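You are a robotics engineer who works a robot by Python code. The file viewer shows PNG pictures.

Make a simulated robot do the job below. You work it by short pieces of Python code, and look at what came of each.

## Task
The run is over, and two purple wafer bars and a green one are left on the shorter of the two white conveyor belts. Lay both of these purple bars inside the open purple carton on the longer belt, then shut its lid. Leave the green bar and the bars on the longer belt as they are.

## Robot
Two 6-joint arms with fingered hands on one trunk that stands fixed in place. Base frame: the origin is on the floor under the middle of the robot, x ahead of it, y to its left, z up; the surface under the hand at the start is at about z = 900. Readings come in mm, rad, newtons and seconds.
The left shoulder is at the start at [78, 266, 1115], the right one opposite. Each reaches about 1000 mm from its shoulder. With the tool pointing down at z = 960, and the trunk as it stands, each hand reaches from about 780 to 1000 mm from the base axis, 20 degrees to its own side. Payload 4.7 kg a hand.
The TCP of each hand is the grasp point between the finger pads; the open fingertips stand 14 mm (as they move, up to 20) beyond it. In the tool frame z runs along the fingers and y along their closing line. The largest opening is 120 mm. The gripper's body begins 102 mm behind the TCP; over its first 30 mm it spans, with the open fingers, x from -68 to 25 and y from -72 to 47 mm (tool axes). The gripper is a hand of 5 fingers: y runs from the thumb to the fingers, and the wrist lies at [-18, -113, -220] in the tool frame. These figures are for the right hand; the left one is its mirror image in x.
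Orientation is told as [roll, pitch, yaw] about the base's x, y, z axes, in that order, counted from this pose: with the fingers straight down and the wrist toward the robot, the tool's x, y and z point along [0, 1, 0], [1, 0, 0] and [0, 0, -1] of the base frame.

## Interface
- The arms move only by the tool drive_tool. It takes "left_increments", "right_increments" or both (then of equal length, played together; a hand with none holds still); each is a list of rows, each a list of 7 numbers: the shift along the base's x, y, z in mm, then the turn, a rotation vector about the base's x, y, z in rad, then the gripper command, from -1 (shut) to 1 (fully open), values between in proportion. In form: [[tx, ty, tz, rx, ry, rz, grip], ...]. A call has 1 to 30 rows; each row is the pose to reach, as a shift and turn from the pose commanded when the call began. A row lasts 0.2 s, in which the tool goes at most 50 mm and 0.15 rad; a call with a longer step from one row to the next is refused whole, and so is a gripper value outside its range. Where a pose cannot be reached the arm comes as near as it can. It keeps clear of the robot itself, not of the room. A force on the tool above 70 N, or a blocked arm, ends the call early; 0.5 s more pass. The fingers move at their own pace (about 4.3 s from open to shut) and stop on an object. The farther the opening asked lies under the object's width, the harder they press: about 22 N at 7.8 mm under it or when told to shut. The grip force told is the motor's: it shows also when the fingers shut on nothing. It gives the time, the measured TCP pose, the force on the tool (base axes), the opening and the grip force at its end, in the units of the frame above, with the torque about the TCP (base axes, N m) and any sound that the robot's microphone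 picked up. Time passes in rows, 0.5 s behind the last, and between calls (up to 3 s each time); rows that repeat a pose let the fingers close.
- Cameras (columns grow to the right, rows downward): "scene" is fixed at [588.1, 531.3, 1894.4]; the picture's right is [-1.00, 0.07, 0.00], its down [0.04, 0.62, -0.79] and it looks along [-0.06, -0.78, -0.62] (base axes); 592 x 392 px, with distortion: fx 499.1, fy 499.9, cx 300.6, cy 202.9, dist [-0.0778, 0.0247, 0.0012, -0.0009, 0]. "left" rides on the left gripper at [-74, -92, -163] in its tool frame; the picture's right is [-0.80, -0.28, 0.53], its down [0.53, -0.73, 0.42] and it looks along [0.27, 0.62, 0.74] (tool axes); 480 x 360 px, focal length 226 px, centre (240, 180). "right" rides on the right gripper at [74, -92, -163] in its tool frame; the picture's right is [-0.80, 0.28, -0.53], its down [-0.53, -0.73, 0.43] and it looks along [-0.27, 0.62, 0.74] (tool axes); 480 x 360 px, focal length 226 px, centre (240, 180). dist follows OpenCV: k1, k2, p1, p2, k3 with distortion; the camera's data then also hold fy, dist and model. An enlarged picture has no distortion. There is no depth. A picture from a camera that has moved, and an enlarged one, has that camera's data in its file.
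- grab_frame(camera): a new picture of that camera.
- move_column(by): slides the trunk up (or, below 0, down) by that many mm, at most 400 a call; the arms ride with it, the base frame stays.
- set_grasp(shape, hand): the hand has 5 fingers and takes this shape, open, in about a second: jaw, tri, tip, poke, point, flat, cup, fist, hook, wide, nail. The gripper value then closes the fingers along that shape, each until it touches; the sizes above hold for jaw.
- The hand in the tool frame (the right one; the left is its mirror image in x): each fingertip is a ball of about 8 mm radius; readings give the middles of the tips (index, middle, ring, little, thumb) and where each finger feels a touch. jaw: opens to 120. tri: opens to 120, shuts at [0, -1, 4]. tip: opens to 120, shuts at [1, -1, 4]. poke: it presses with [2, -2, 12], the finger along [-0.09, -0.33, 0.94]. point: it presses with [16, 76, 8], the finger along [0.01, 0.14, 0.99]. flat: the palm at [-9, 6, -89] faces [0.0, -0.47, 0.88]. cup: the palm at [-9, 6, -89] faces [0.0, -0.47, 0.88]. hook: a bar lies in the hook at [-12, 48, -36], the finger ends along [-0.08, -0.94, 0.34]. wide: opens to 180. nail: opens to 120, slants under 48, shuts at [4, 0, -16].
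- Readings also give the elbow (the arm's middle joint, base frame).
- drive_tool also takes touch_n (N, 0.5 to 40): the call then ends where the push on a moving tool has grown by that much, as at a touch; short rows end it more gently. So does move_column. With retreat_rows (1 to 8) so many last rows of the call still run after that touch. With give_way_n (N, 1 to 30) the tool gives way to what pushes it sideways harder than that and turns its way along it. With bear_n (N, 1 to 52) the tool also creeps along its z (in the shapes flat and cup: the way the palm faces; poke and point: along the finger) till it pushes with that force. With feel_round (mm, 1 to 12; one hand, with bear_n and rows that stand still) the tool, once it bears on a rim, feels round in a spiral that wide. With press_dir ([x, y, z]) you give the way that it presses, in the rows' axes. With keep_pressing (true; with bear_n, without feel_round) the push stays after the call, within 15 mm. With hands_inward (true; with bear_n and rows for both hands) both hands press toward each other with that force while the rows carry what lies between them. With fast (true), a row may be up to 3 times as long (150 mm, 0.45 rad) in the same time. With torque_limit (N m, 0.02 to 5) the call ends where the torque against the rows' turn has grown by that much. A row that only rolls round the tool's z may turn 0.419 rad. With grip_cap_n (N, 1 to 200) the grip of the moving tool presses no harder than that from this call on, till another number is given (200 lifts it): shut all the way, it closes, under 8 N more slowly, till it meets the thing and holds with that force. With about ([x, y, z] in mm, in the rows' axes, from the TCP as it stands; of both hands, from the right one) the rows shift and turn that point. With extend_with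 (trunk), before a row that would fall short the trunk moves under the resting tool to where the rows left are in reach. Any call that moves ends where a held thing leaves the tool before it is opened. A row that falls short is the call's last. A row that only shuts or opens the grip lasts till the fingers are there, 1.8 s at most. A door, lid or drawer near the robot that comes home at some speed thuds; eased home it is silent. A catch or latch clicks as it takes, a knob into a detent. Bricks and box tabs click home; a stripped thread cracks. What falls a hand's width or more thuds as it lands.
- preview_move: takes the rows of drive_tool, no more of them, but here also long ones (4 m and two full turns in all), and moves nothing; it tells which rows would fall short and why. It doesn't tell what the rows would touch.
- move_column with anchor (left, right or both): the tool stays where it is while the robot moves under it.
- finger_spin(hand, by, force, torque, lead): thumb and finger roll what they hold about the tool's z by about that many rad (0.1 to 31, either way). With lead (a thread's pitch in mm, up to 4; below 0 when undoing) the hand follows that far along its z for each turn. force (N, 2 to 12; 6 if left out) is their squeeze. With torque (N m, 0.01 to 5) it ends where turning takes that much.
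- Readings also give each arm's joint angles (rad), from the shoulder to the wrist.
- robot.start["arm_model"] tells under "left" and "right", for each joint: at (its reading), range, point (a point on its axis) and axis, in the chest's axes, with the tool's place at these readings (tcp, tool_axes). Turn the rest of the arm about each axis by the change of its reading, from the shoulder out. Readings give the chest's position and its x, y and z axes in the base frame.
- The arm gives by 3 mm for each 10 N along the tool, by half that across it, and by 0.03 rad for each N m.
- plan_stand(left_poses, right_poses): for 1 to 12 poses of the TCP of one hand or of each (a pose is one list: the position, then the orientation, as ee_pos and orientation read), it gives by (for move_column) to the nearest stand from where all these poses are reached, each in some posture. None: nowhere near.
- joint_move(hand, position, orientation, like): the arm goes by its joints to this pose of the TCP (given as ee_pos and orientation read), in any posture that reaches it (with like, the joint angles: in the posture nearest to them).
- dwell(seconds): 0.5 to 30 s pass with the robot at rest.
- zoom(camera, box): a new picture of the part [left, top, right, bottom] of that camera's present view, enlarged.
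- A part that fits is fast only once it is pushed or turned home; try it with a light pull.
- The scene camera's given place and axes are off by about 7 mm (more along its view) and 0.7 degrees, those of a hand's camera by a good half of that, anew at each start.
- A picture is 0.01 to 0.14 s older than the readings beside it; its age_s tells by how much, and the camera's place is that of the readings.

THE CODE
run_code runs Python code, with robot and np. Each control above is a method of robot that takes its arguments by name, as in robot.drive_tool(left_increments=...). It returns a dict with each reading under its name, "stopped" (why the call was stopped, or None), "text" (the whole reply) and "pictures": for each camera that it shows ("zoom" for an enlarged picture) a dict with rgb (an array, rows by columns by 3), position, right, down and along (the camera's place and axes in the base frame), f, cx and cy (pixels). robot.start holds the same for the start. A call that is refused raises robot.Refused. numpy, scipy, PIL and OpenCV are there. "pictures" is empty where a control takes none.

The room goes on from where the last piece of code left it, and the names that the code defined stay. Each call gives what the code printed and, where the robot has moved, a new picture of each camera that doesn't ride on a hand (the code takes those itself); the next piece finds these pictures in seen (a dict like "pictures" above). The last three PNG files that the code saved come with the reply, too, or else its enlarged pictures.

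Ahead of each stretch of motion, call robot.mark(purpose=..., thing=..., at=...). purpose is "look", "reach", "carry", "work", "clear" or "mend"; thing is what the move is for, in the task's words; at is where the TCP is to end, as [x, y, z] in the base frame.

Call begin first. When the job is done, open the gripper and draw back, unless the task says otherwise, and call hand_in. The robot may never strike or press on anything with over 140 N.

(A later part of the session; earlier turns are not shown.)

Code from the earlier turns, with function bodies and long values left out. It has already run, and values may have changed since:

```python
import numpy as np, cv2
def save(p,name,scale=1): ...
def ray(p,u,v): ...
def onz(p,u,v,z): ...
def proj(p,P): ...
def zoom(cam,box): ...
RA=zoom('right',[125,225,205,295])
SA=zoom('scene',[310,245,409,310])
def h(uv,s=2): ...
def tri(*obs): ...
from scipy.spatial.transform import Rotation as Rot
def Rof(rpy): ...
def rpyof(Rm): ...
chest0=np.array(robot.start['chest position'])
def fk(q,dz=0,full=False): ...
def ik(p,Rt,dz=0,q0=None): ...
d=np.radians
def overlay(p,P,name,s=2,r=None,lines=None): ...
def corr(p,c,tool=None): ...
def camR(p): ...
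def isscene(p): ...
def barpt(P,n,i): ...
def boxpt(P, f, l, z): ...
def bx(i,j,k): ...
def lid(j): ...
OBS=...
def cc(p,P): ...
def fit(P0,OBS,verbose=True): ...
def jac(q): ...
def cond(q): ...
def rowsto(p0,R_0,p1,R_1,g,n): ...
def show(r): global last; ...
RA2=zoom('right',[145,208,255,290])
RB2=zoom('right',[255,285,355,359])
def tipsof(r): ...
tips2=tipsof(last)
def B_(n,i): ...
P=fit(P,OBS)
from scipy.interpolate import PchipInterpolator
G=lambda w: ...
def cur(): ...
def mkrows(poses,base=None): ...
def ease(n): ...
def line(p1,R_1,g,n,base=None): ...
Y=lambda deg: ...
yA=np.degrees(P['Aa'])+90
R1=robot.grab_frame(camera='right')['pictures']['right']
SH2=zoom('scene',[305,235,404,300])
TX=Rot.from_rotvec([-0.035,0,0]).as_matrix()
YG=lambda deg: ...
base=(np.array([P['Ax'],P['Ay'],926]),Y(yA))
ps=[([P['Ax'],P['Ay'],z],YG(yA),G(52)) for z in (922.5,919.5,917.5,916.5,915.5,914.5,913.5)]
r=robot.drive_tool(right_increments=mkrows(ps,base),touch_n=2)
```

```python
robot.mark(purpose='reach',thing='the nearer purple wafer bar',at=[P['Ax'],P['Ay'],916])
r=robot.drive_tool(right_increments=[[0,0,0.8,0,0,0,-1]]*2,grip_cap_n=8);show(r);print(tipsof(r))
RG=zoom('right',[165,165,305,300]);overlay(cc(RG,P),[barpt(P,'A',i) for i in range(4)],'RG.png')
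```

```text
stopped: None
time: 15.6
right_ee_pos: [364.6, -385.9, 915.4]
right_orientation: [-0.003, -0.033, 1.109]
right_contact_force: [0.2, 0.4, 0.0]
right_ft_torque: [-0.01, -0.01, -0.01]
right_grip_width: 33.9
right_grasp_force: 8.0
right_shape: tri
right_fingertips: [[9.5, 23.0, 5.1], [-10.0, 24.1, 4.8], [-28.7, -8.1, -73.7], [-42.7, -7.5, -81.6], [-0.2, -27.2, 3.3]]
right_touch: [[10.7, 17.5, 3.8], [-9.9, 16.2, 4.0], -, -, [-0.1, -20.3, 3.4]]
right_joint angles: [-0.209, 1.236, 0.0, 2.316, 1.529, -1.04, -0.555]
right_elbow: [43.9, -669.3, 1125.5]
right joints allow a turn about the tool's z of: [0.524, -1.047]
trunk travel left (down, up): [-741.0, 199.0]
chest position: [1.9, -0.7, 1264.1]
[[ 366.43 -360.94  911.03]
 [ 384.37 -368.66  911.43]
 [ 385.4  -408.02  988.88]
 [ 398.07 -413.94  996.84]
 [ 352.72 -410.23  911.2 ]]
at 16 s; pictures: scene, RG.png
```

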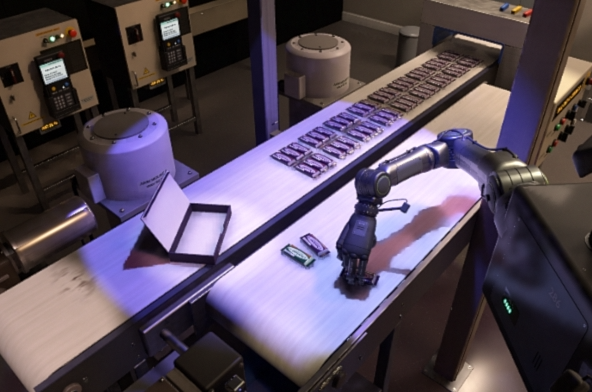

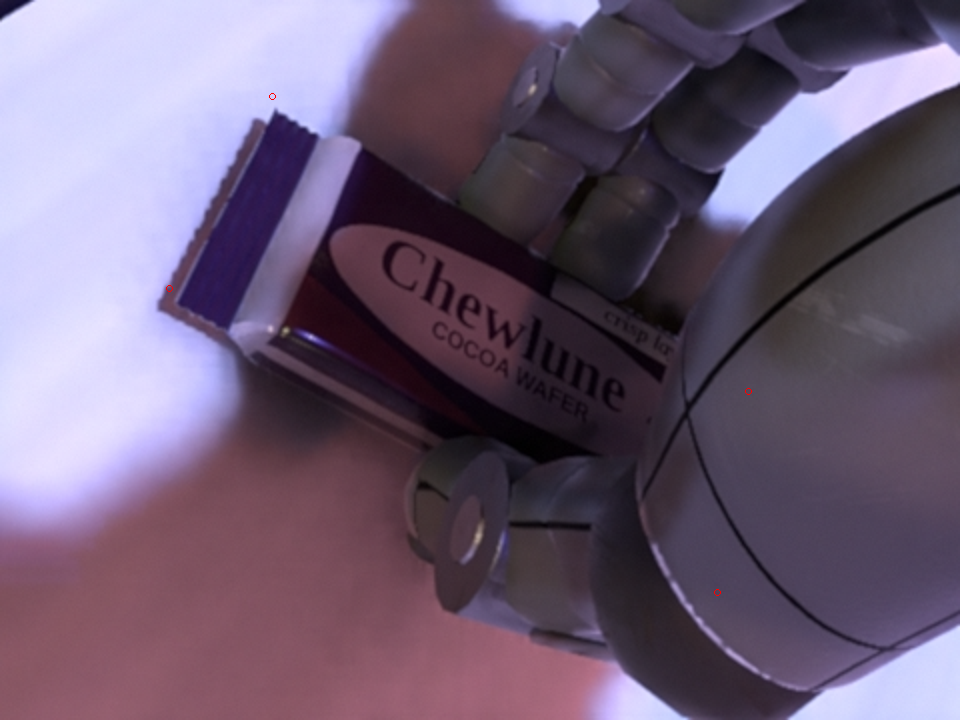

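```python
def spline(keys):
    # keys: (row, x,y,z,yaw,grip)
    K=np.array(keys,float);f=PchipInterpolator(K[:,0],K[:,1:]);out=[]
    for i in range(1,int(K[-1,0])+1):
        v=f(i);out.append((v[:3],YG(v[3]),float(np.clip(v[4],-1,1))))
    return out
def check(ps,verbose=False):
    q=np.array(last['right_joint angles']);dz=last['chest position'][2]-chest0[2];pp,RR=cur();ms=mr=0;ex=1e9;mc=1e9;me=0
    for p_,R_,g in ps:
        q,e=ik(np.array(p_),R_,dz,q);el=fk(q,dz,True)[2][3]
        ms=max(ms,np.linalg.norm(p_-pp));mr=max(mr,Rot.from_matrix(R_@RR.T).magnitude());pp,RR=np.array(p_),R_
        ex=min(ex,np.hypot(el[0]+68,el[1]+649));mc=min(mc,abs(cond(q)));me=max(me,e)
        if verbose: print(np.array(p_),q,round(e,1),round(cond(q)),el)
    print('step %.1f rot %.3f elbow-post %.0f cond %.0f err %.1f'%(ms,mr,ex,mc,me),q)
    t=robot.preview_move(right_increments=mkrows(ps))['text'].split('\n')[0];print(t)
    return ms<50 and mr<.15 and me<1 and 'fall short' not in t
C1=boxpt(P,P['Cw']/2,P['Cl']/2+48,0);C2=boxpt(P,P['Cw']/2,P['Cl']/2-48,0);yC=np.degrees(P['Ca'])-40
p_=cur()[0];ps=[]
N=22
zf_=PchipInterpolator([0,1,3,6,12,19,22],[p_[2],p_[2]+6,945,980,1000,985,968])
for i in range(1,N+1):
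    t=np.clip((i-2)/(N-2),0,1);s=t*t*(3-2*t)*.7+.3*t
    ps.append((np.r_[p_[:2]+(C1[:2]-p_[:2])*s,zf_(i)],YG(yA+(yC-yA)*s),-1))
if check(ps):
    robot.mark(purpose='carry',thing='the first purple wafer bar',at=[C1[0],C1[1],968])
    r=robot.drive_tool(right_increments=mkrows(ps));show(r)
    def boxlines(P): return [[bx(i,j,k)(P) for i,j in [(0,0),(1,0),(1,1),(0,1),(0,0)]] for k in (0,1)]+[[bx(0,0,1)(P),lid(0)(P),lid(1)(P),bx(0,1,1)(P)]]
    R2=robot.grab_frame(camera='right')['pictures']['right'];overlay(cc(R2,P),[],'R2.png',lines=boxlines(P))
    S2=zoom('scene',[130,158,270,272]);overlay(cc(S2,P),tipsof(r),'S2.png',r=8)
```

```text
step 33.3 rot 0.133 elbow-post 116 cond 49 err 0.0 [ 0.82  0.72  0.    1.05  0.16 -1.43  0.71]
every row is in reach
stopped: None
time: 20.6
right_ee_pos: [794.7, -632.1, 969.1]
right_orientation: [0.003, -0.034, -0.867]
right_contact_force: [-0.4, 0.8, 0.1]
right_ft_torque: [0.03, -0.02, -0.01]
right_grip_width: 32.0
right_grasp_force: 7.7
right_shape: tri
right_fingertips: [[9.5, 23.0, 5.1], [-11.1, 22.4, 4.5], [-29.6, -4.8, -77.8], [-43.8, -7.8, -83.9], [1.0, -26.8, 3.9]]
right_touch: [[9.4, 16.6, 4.6], [-11.6, 16.9, 4.4], -, -, [0.7, -20.5, 4.1]]
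right_joint angles: [0.808, 0.721, 0.0, 1.084, 0.166, -1.454, 0.714]
right_elbow: [388.3, -507.0, 1088.3]
right joints allow a turn about the tool's z of: [0.873, -1.396]
trunk travel left (down, up): [-741.0, 199.0]
chest position: [3.8, 0.4, 1263.6]
at 21 s; pictures: scene, R2.png, S2.png
```

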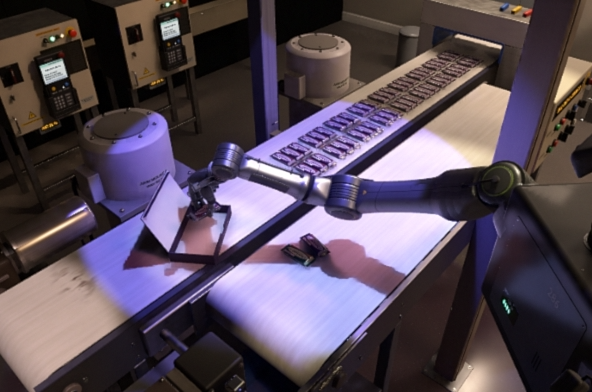

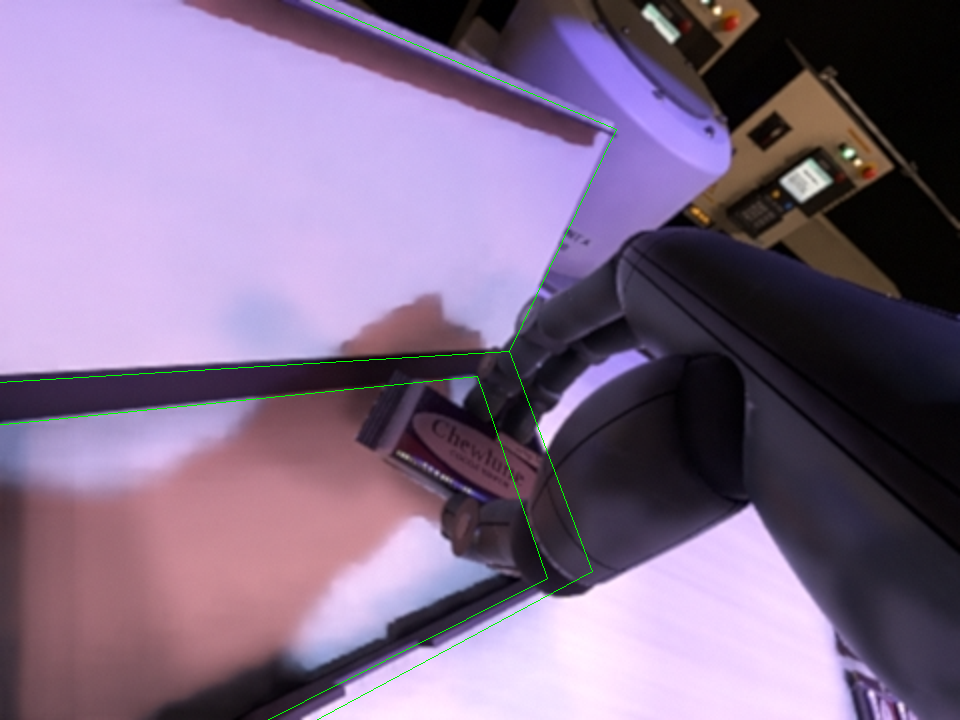

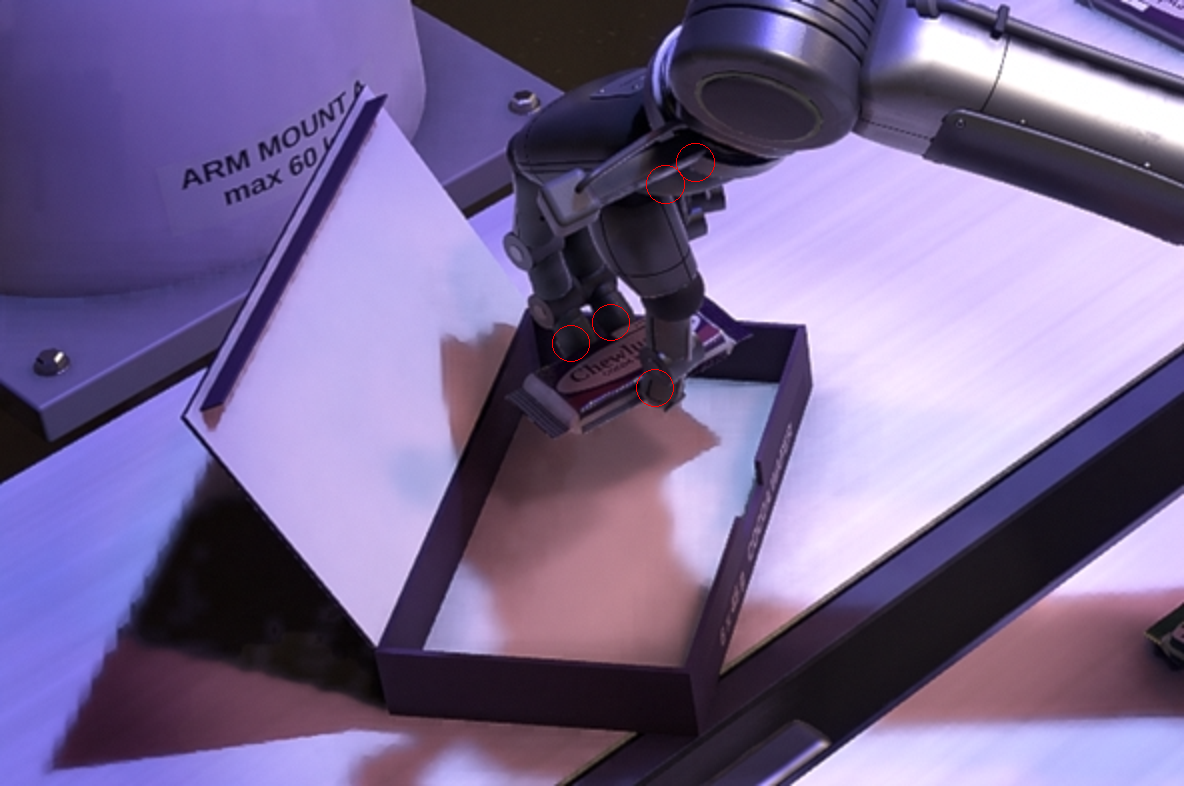

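```python
def inbox(X,P=None):
    P=P or globals()['P'];a=P['Ca'];u=np.array([np.cos(a),np.sin(a),0]);v=np.array([-np.sin(a),np.cos(a),0]);D=np.array(X)-[P['Cx'],P['Cy'],P['Cz']]
    return np.array([-D@u,-D@v,D[2]])
for a,b in [((507,398),(395,371)),((553,438),(356,441))]:
    X,e=tri((cc(S2,P),h(a)),(cc(R2,P),h(b)));print(X,e,inbox(X))
for a in [(753,334),(705,298)]:
    for z in (960,964,968):
        X=onz(cc(S2,P),*h(a),z);print(X,inbox(X))
RL=zoom('right',[230,30,350,120]);overlay(cc(RL,P),[],'RL.png',lines=boxlines(P))
RF=zoom('right',[130,250,290,359]);overlay(cc(RF,P),[],'RF.png',lines=boxlines(P))
RG2=zoom('right',[165,165,305,300]);overlay(cc(RG2,P),[],'RG.png',lines=boxlines(P))
```

```text
[ 842.62 -610.07  963.94] [1.5, 1.5] [ 19.62 130.23  62.22]
[ 820.25 -582.73  962.78] [1.1, 1.1] [ 46.26 107.03  61.06]
[ 739.06 -650.84  960.  ] [114.86 187.81  58.28]
[ 738.41 -645.78  964.  ] [116.35 182.93  62.28]
[ 737.76 -640.72  968.  ] [117.84 178.04  66.28]
[ 761.73 -678.2   960.  ] [ 87.92 210.98  58.28]
[ 760.98 -673.02  964.  ] [ 89.53 205.99  62.28]
[ 760.24 -667.84  968.  ] [ 91.14 201.01  66.28]
at 21 s; pictures: RL.png, RF.png, RG.png
```

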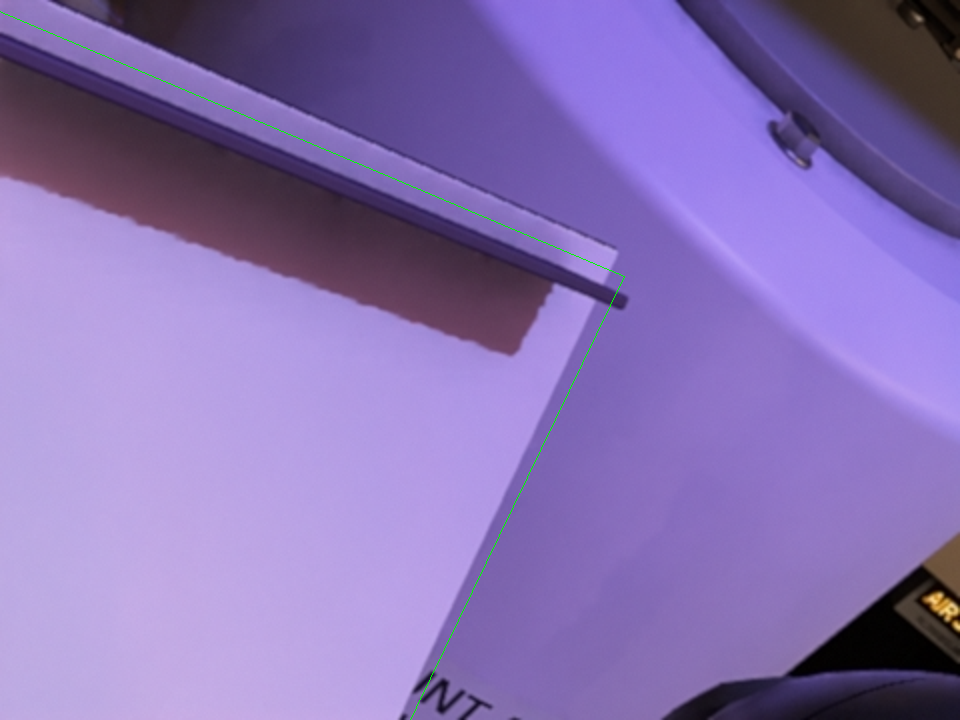

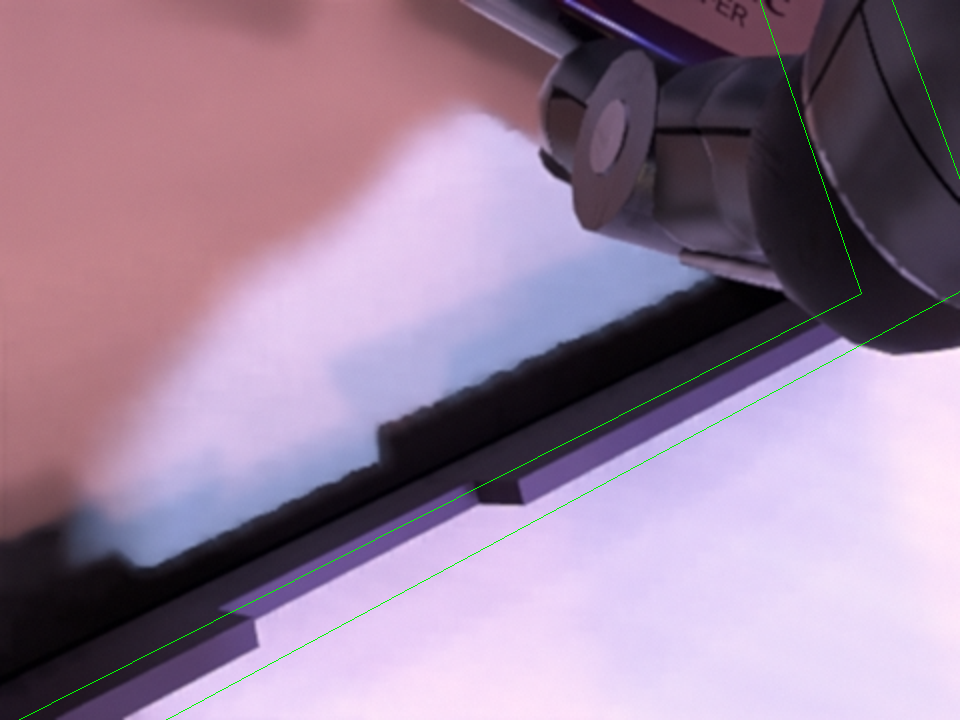

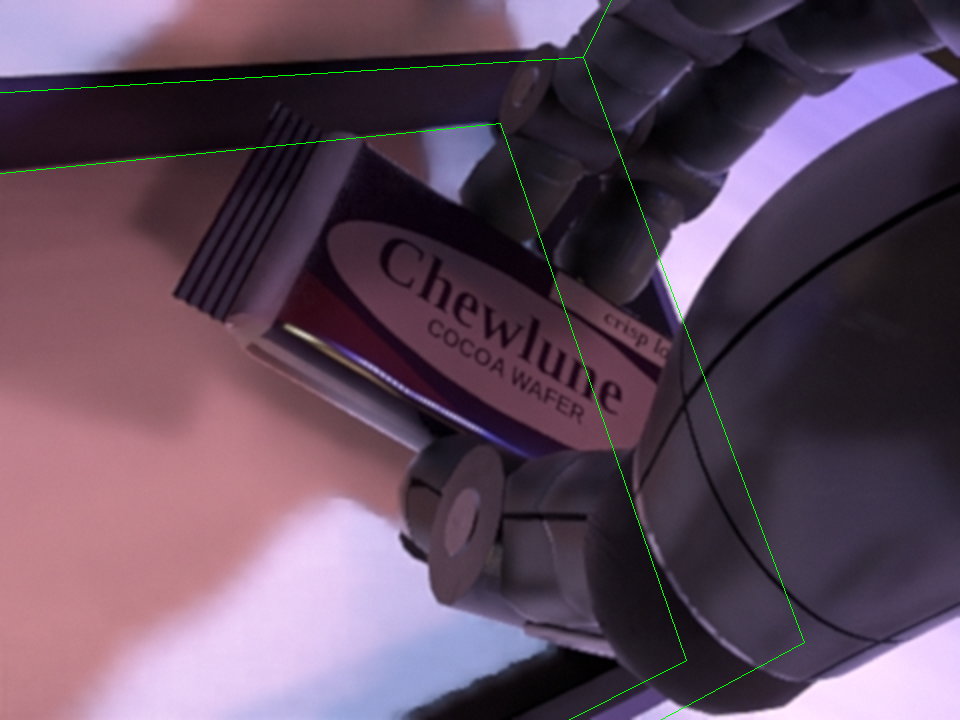

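```python
T1=np.array([799.3,-633.])
robot.mark(purpose='carry',thing='the first purple wafer bar',at=[T1[0],T1[1],918])
ps=[(np.r_[(cur()[0][:2]+T1)/2,964],YG(yC),-1)]+[(np.r_[T1,z],YG(yC),-1) for z in (959,954,949,944,939,934,929,925,922,920,918.5,917.5,916.5,915.5,914.5)]
r=robot.drive_tool(right_increments=mkrows(ps),touch_n=2);show(r);print(tipsof(r))
R2=robot.grab_frame(camera='right')['pictures']['right'];overlay(cc(R2,P),[],'R2.png',lines=boxlines(P))
S2=zoom('scene',[130,158,270,272]);save(S2,'S2.png',2)
```

```text
stopped: stopped in row 14 (right hand): the force on the tool changed by as much as was asked; the commanded pose now lies on the row's line, as far along as the tool got
time: 24.0
right_ee_pos: [799.0, -631.2, 918.5]
right_orientation: [-0.006, -0.032, -0.869]
right_contact_force: [-0.2, -0.3, 0.2]
right_ft_torque: [0.02, 0.02, 0.0]
right_grip_width: 31.4
right_grasp_force: 7.8
right_shape: tri
right_fingertips: [[9.5, 23.0, 5.1], [-10.5, 23.8, 5.2], [-29.6, -4.8, -77.8], [-43.8, -7.8, -83.9], [-0.5, -27.3, 4.1]]
right_touch: [[9.7, 17.1, 4.5], [-10.7, 17.2, 4.5], -, -, [-0.6, -20.3, 4.6]]
right_joint angles: [0.784, 0.681, 0.0, 1.0, 0.127, -1.347, 0.724]
right_elbow: [387.6, -491.5, 1071.4]
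right joints allow a turn about the tool's z of: [0.698, -1.222]
trunk travel left (down, up): [-741.0, 199.0]
chest position: [3.6, 0.6, 1263.6]
stopped in row 14 (right hand): the force on the tool changed by as much as was asked; the commanded pose now lies on the row's line, as far along as the tool got
[[ 821.18 -642.77  914.08]
 [ 806.42 -656.29  914.13]
 [ 772.04 -644.44  996.28]
 [ 759.16 -651.14 1002.37]
 [ 781.07 -610.8   913.53]]
at 24 s; pictures: scene, R2.png, S2.png
```

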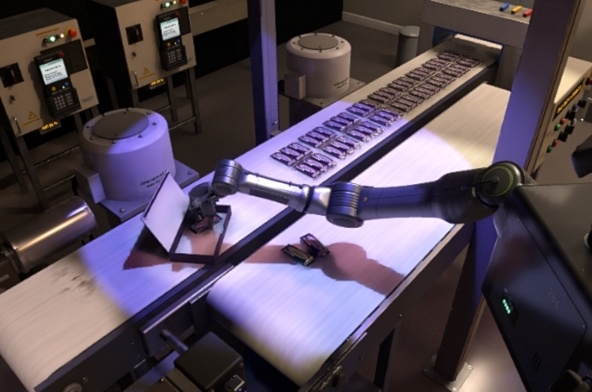

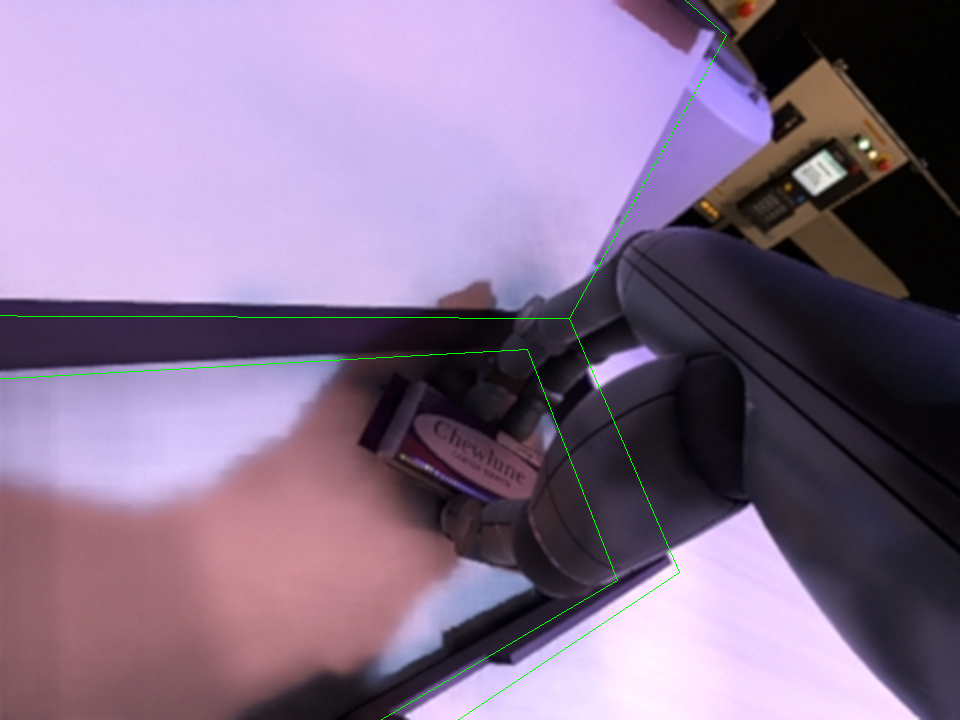

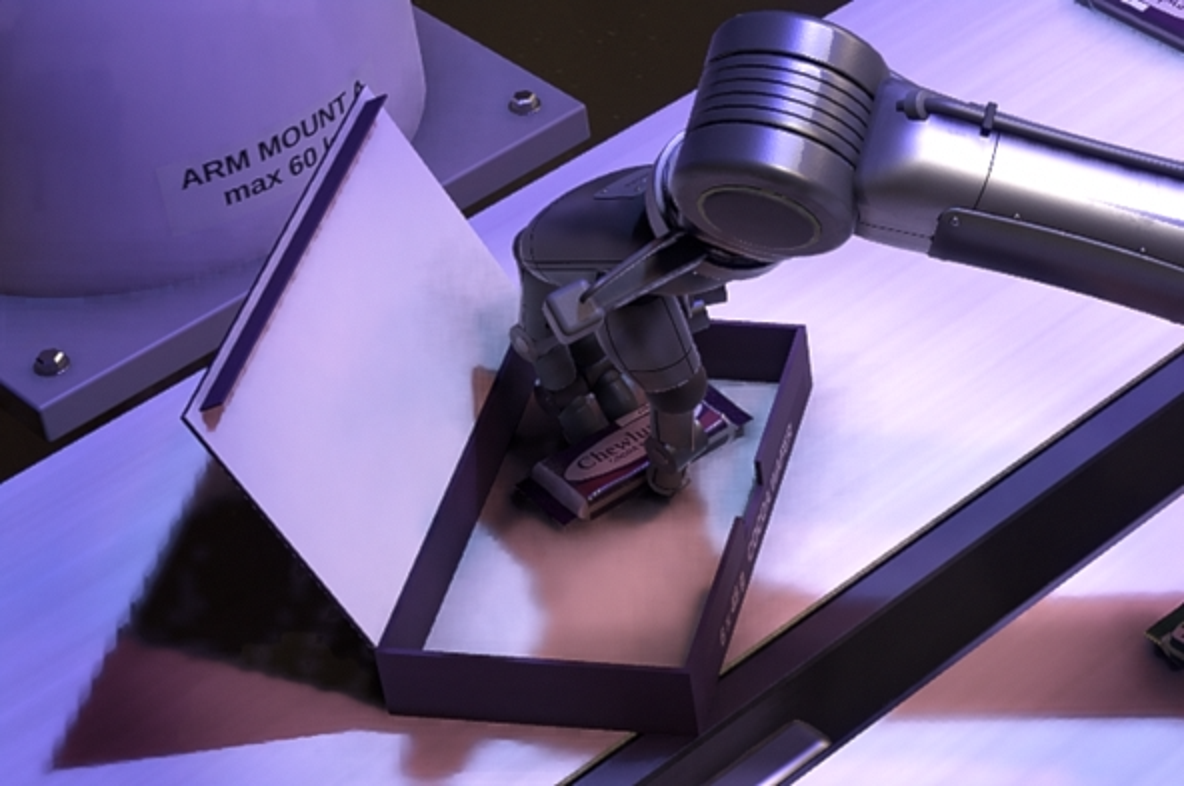

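```python
Rprev=Rof([0.003,-0.034,-0.867]);pprev=np.array([794.7,-632.1,969.1])
X,e=tri((cc(S2,P),h((542,313))),(cc(RG2,P),h((525,88))));print('DIP',Rprev.T@(X-pprev),e)
yB=np.degrees(P['Ba'])+90;Bc=np.array([P['Bx'],P['By'],910]);
for i in range(4): print(Y(yB).T@(barpt(P,'G',i)-Bc))
# more views of the carton for the fit
RL2=zoom('right',[290,0,390,75]);overlay(cc(RL2,P),[],'RL2.png',lines=boxlines(P))
RF2=zoom('right',[230,255,360,350]);overlay(cc(RF2,P),[],'RF2.png',lines=boxlines(P))
```

```text
DIP [ 20.16  28.4  -15.41] [1.7, 1.7]
[-39.53  94.48  -0.05]
[-48.39  58.19  -0.05]
[60.42 70.06 -0.05]
[51.55 33.77 -0.05]
at 24 s; pictures: RL2.png, RF2.png
```

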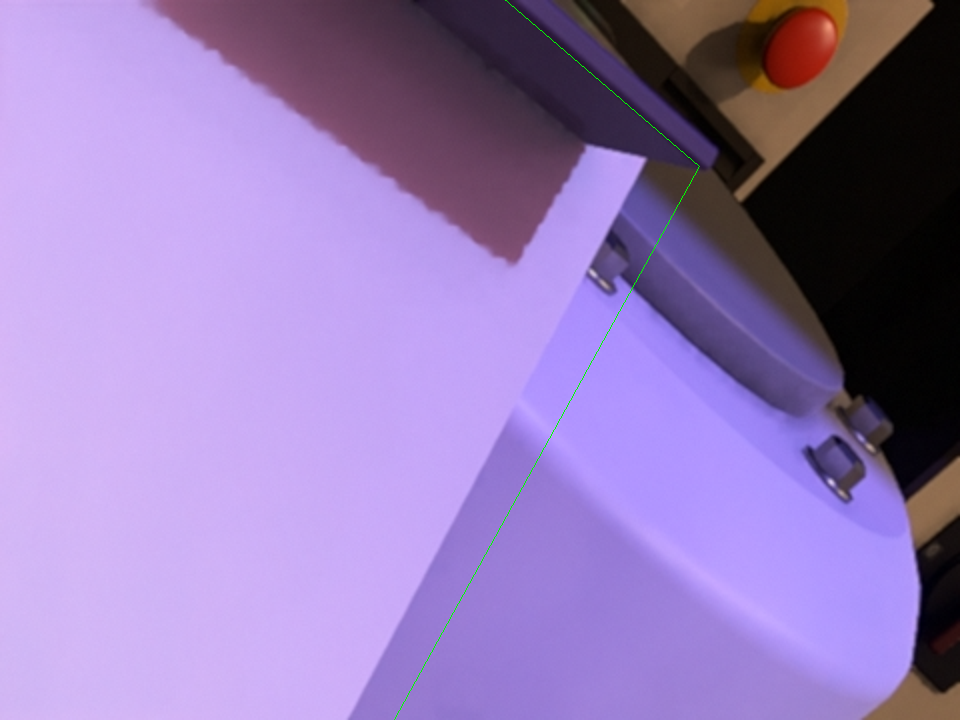

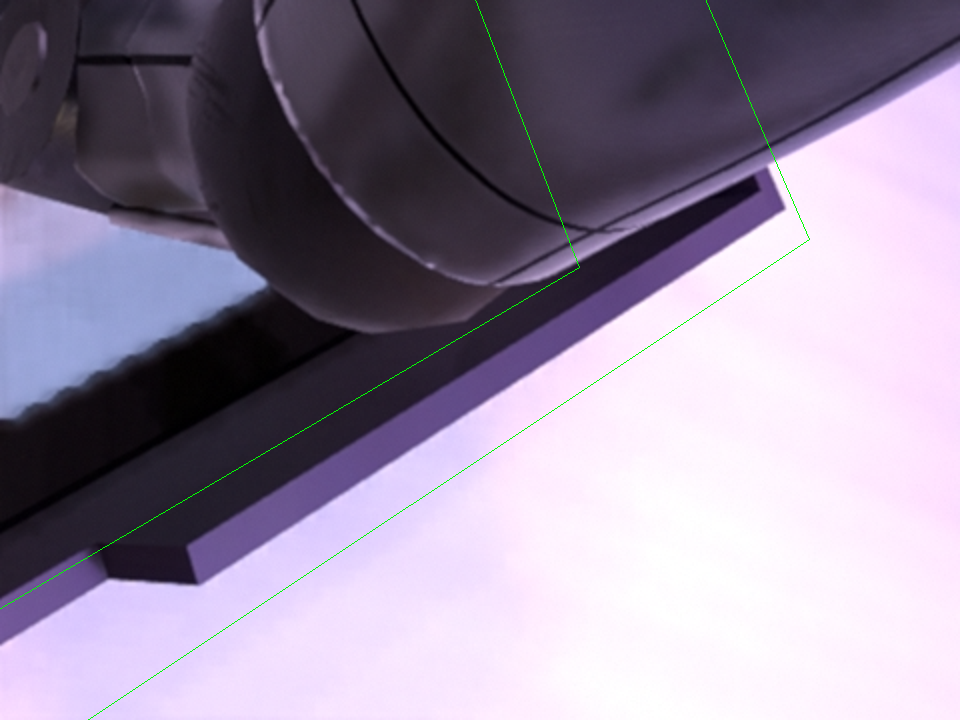

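```python
TB=Bc+Y(yB)@[-10,-0.5,0]
p_=cur()[0]
robot.mark(purpose='clear',thing='the first purple wafer bar',at=[p_[0],p_[1],p_[2]+1])
r=robot.drive_tool(right_increments=[[0,0,0,0,0,0,G(46)]]);print(r['stopped'],r['right_grip_width'],r['right_contact_force'],r.get('right_touch'));last=r
p_=cur()[0];ps=[];N=21
zf_=PchipInterpolator([0,1,3,5,10,16,19,21],[p_[2],p_[2]+7,948,972,988,972,946,935])
for i in range(1,N+1):
    t=np.clip((i-4)/(N-5),0,1);s=t*t*(3-2*t)*.8+.2*t
    ps.append((np.r_[p_[:2]+(TB[:2]-p_[:2])*s,zf_(i)],YG(yC+(yB-yC)*s),G(46)))
if r['right_grip_width']>42 and check(ps):
    robot.mark(purpose='reach',thing='the second purple wafer bar',at=[TB[0],TB[1],935])
    r=robot.drive_tool(right_increments=mkrows(ps));show(r)
    RG=zoom('right',[155,165,305,300]);overlay(cc(RG,P),[barpt(P,n,i) for n in 'BG' for i in range(4)],'RG.png')
    S3=zoom('scene',[256,208,355,273]);overlay(cc(S3,P),tipsof(r),'S3.png',r=8)
    S2=zoom('scene',[130,158,270,272]);save(S2,'S2.png',2)
    print((tipsof(r)-Bc)@Y(yB))
```

```text
None 48.3 [0.3, -0.3, 0.2] None
step 29.5 rot 0.123 elbow-post 140 cond 63 err 0.0 [-0.15  1.37  0.    1.97  1.5  -0.85 -0.26]
every row is in reach
stopped: None
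time: 30.5
right_ee_pos: [479.8, -526.1, 936.2]
right_orientation: [0.0, -0.035, 0.545]
right_contact_force: [-0.6, 0.0, -0.3]
right_ft_torque: [-0.02, 0.0, 0.0]
right_grip_width: 45.0
right_grasp_force: 0.1
right_shape: tri
right_fingertips: [[9.6, 30.5, 4.5], [-10.8, 32.1, 4.0], [-28.7, -8.1, -66.2], [-42.6, -11.0, -73.8], [-0.1, -32.0, 4.3]]
right_joint angles: [-0.159, 1.384, 0.0, 1.981, 1.503, -0.838, -0.255]
right_elbow: [68.0, -685.3, 1182.1]
right joints allow a turn about the tool's z of: [1.571, -1.396]
trunk travel left (down, up): [-741.0, 199.0]
chest position: [2.2, -0.4, 1263.8]
[[ -1.94  31.54 -22.77]
 [-22.33  33.15 -23.33]
 [-40.29  -9.45 -92.08]
 [-54.2  -12.6  -99.57]
 [-11.72 -30.91 -20.78]]
at 31 s; pictures: scene, RG.png, S3.png, S2.png
```

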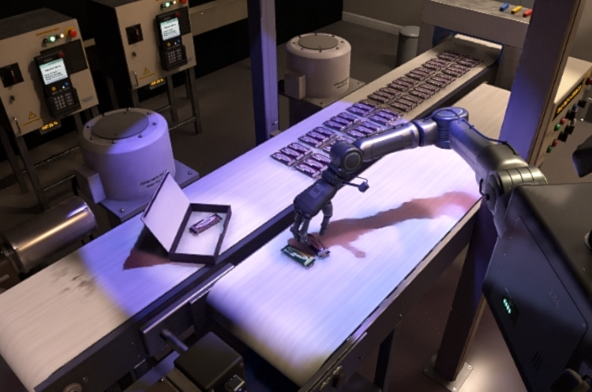

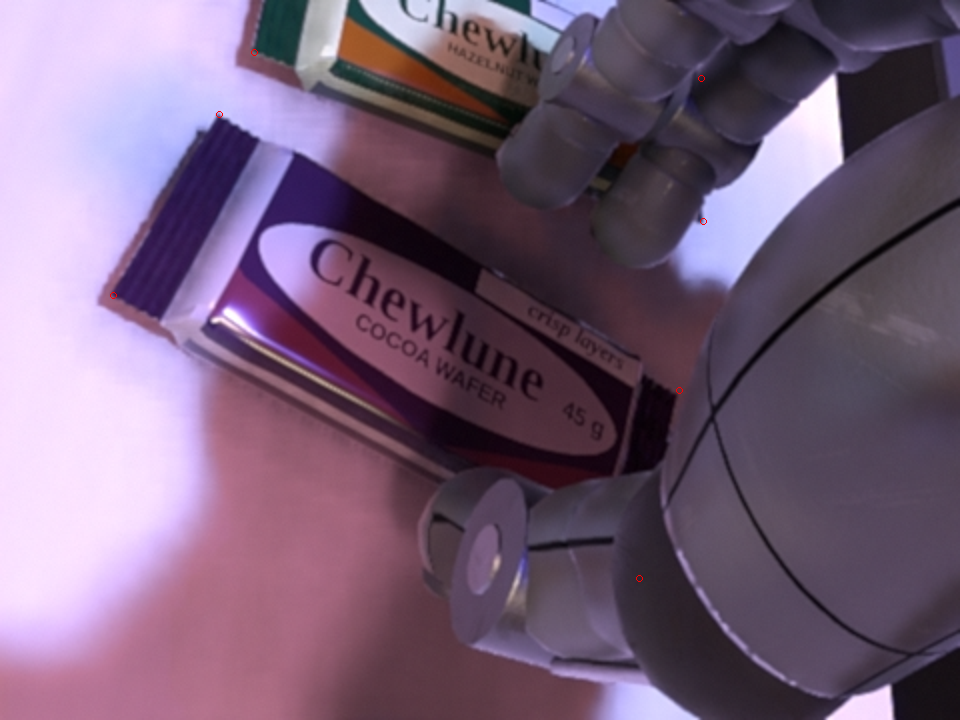

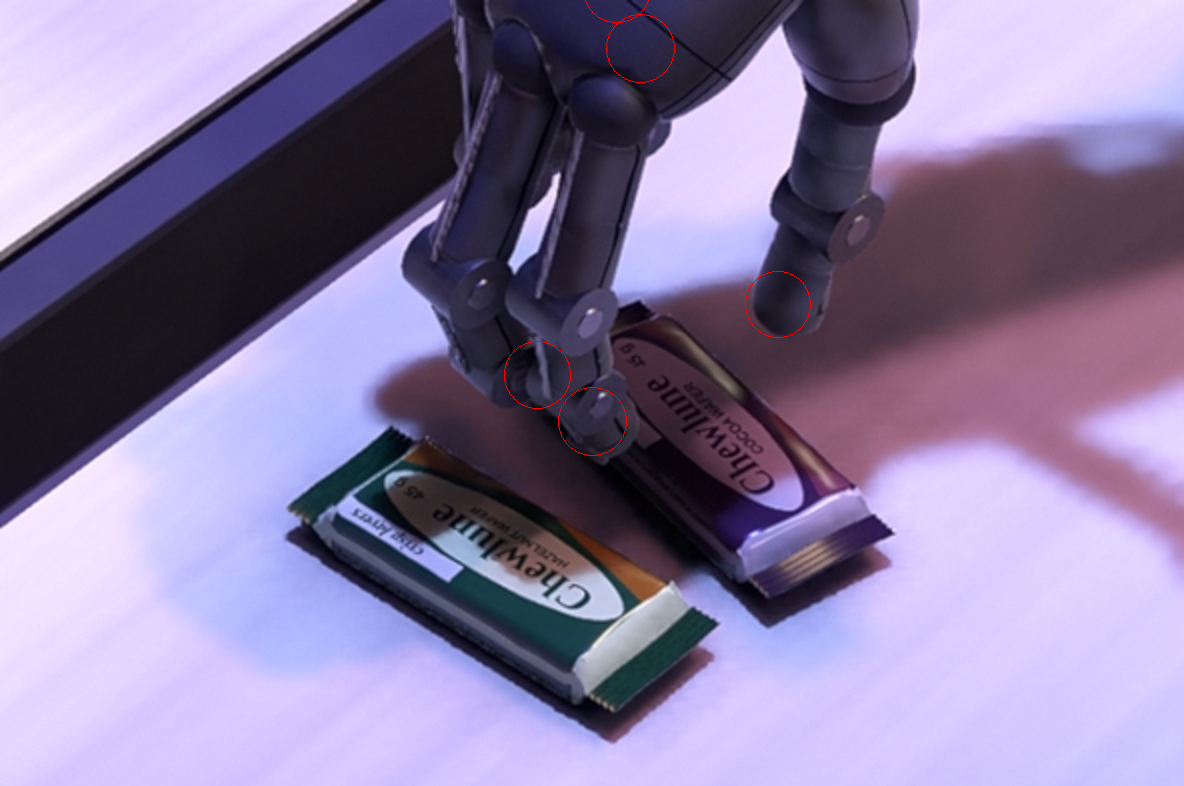

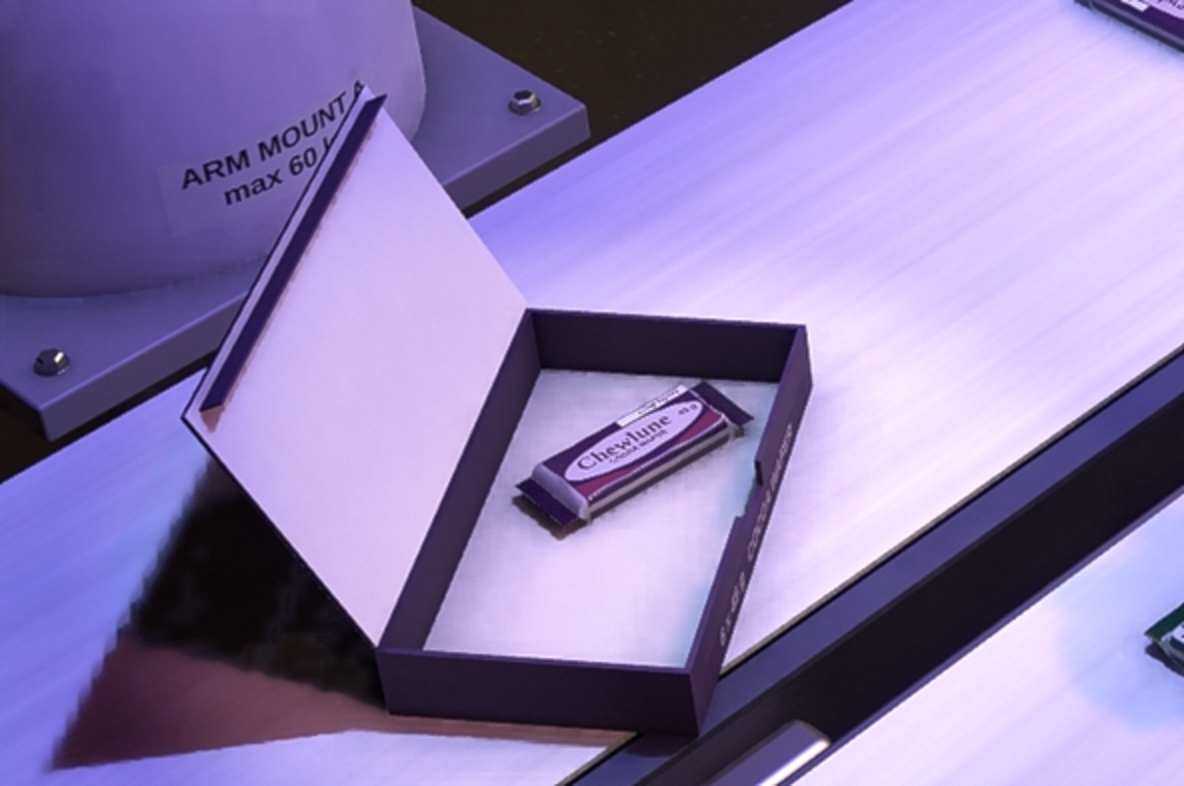

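```python
TX=Rot.from_rotvec([-0.01,0,0]).as_matrix()
p_=cur()[0]
robot.mark(purpose='reach',thing='the second purple wafer bar',at=[p_[0],p_[1],916])
ps=[(np.r_[p_[:2],z],YG(yB),G(46)) for z in (931.5,927,922.5,919,917,915.8)]
r=robot.drive_tool(right_increments=mkrows(ps),touch_n=2.5);show(r);print((tipsof(r)-Bc)@Y(yB))
if r['right_ee_pos'][2]<918:
    r=robot.drive_tool(right_increments=[[0,0,0,0,0,0,-1]]*2,grip_cap_n=8);show(r);print((tipsof(r)-Bc)@Y(yB))
RG=zoom('right',[155,165,305,300]);overlay(cc(RG,P),[barpt(P,n,i) for n in 'BG' for i in range(4)],'RG.png')
barA=[onz(cc(S2,P),*h(a),912.5) for a in [(514,487),(560,526),(753,418),(706,381)]];print(barA,[inbox(x) for x in barA])
```

```text
stopped: None
time: 32.1
right_ee_pos: [477.8, -525.9, 915.0]
right_orientation: [0.005, -0.01, 0.543]
right_contact_force: [-0.8, -0.6, 0.6]
right_ft_torque: [0.0, 0.04, -0.04]
right_grip_width: 45.0
right_grasp_force: 0.1
right_shape: tri
right_fingertips: [[9.6, 30.5, 4.5], [-10.8, 32.1, 4.0], [-28.7, -8.1, -66.2], [-42.6, -11.0, -73.8], [-0.1, -32.0, 4.3]]
right_touch: [-, -, -, -, [4.2, -35.8, 14.7]]
right_joint angles: [-0.131, 1.307, 0.0, 1.96, 1.445, -0.915, -0.264]
right_elbow: [70.9, -679.7, 1150.5]
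right joints allow a turn about the tool's z of: [1.571, -1.396]
trunk travel left (down, up): [-741.0, 199.0]
chest position: [2.1, -0.2, 1263.8]
[[ -0.77  29.86  -0.85]
 [-21.17  31.44  -1.27]
 [-39.4   -9.47 -70.97]
 [-53.34 -12.45 -78.47]
 [-10.43 -32.65  -0.38]]
stopped: None
time: 33.9
right_ee_pos: [477.8, -525.5, 914.8]
right_orientation: [0.005, -0.01, 0.543]
right_contact_force: [0.5, 0.2, 0.9]
right_mean force: [-0.07, -0.08, 0.81]
right_ft_torque: [0.03, 0.02, 0.02]
right_grip_width: 32.1
right_grasp_force: 7.8
right_shape: tri
right_fingertips: [[9.3, 24.0, 4.6], [-10.1, 24.2, 5.1], [-29.7, -7.1, -74.7], [-42.4, -7.9, -82.5], [-0.2, -25.7, 2.8]]
right_touch: [[10.4, 18.4, 4.8], [-10.7, 16.8, 5.2], -, -, [0.1, -19.8, 3.8]]
right_joint angles: [-0.129, 1.306, 0.0, 1.96, 1.443, -0.916, -0.264]
right_elbow: [71.7, -679.2, 1151.1]
right joints allow a turn about the tool's z of: [1.571, -1.396]
trunk travel left (down, up): [-741.0, 199.0]
chest position: [2.1, -0.3, 1263.8]
[[ -0.72  23.57  -0.49]
 [-20.12  23.76   0.11]
 [-40.1   -8.35 -79.28]
 [-52.84  -9.23 -87.  ]
 [-10.2  -26.15  -1.74]]
[array([ 845.42, -610.64,  912.5 ]), array([ 822.9 , -583.48,  912.5 ]), array([ 743.64, -650.34,  912.5 ]), array([ 766.28, -678.11,  912.5 ])] [array([ 16.76, 130.32,  10.78]), array([ 43.52, 107.32,  10.78]), array([110.43, 186.55,  10.78]), array([ 83.45, 210.12,  10.78])]
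at 34 s; pictures: scene, RG.png
```

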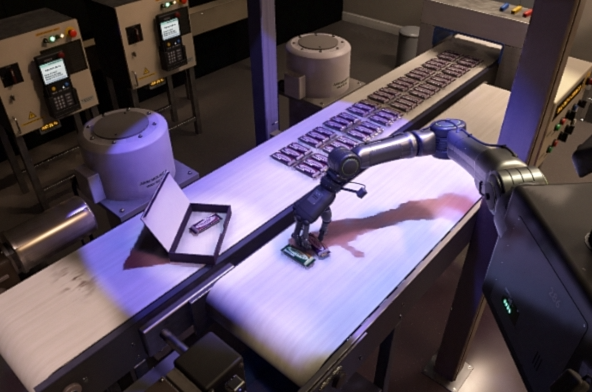

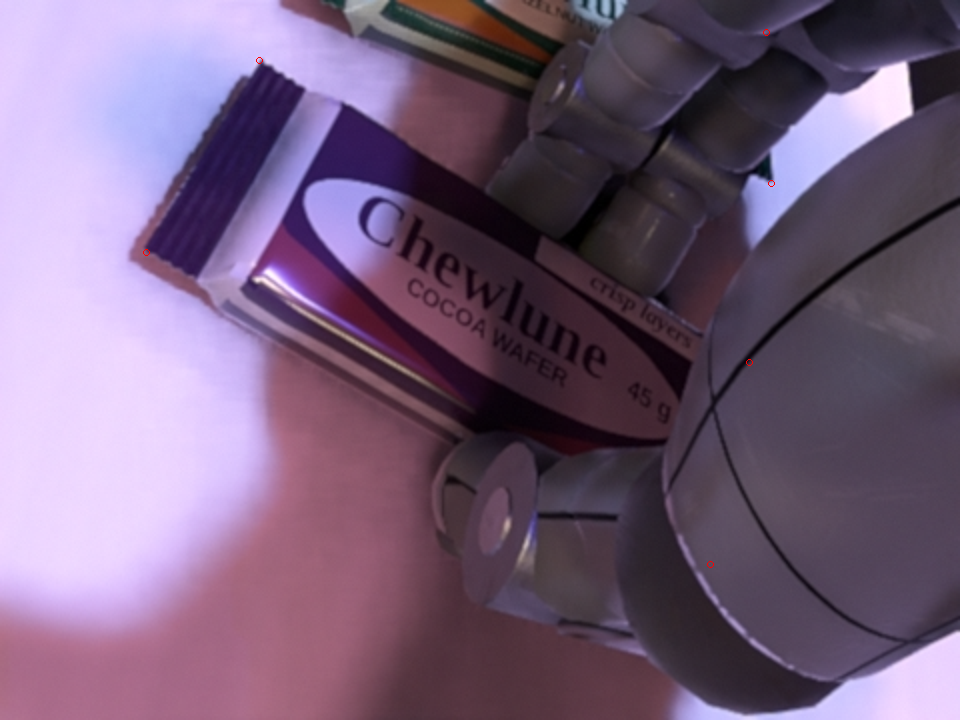

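```python
T2=(boxpt(P,66,61.5,0)-Y(yC)@[10.4,-1,0])[:2]+[2.5,-0.5]
p_=cur()[0];ps=[];N=18
zf_=PchipInterpolator([0,1,3,6,11,15,18],[p_[2],p_[2]+6,942,975,990,978,962])
for i in range(1,N+1):
    t=np.clip((i-3)/(N-3),0,1);s=t*t*(3-2*t)*.8+.2*t
    ps.append((np.r_[p_[:2]+(T2-p_[:2])*s,zf_(i)],YG(yB+(yC-yB)*s),-1))
if check(ps):
    robot.mark(purpose='carry',thing='the second purple wafer bar',at=[T2[0],T2[1],962])
    r=robot.drive_tool(right_increments=mkrows(ps));show(r)
    R2=robot.grab_frame(camera='right')['pictures']['right'];overlay(cc(R2,P),barA,'R2.png',lines=boxlines(P))
    p_,R_=cur();cs=[p_+R_@[10.4+a*51.4,-1+b*18.6,5] for a in (1,-1) for b in (1,-1)];print([inbox(x) for x in cs])
    S2=zoom('scene',[130,158,270,272]);overlay(cc(S2,P),cs,'S2.png')
```

```text
step 30.4 rot 0.131 elbow-post 142 cond 64 err 0.0 [ 0.83  0.59  0.    1.16  0.05 -1.56  0.77]
every row is in reach
stopped: None
time: 38.2
right_ee_pos: [803.2, -539.6, 960.6]
right_orientation: [-0.003, -0.008, -0.865]
right_contact_force: [0.1, 0.2, 0.5]
right_ft_torque: [0.01, 0.02, -0.01]
right_grip_width: 32.1
right_grasp_force: 8.2
right_shape: tri
right_fingertips: [[10.7, 24.4, 3.1], [-10.1, 24.2, 5.1], [-29.8, -4.9, -77.7], [-43.7, -7.3, -83.8], [-0.4, -27.3, 4.1]]
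right_touch: [[11.5, 16.7, 4.4], [-9.7, 17.0, 4.8], -, -, [0.4, -20.0, 3.7]]
right_joint angles: [0.817, 0.59, 0.0, 1.194, 0.056, -1.585, 0.775]
right_elbow: [407.1, -456.2, 1061.5]
right joints allow a turn about the tool's z of: [0.873, -1.571]
trunk travel left (down, up): [-741.0, 199.0]
chest position: [5.7, 0.9, 1263.8]
[array([17.14, 31.29, 53.83]), array([45.68,  7.43, 53.54]), array([ 83.08, 110.16,  54.14]), array([111.62,  86.3 ,  53.84])]
at 38 s; pictures: scene, R2.png, S2.png
```

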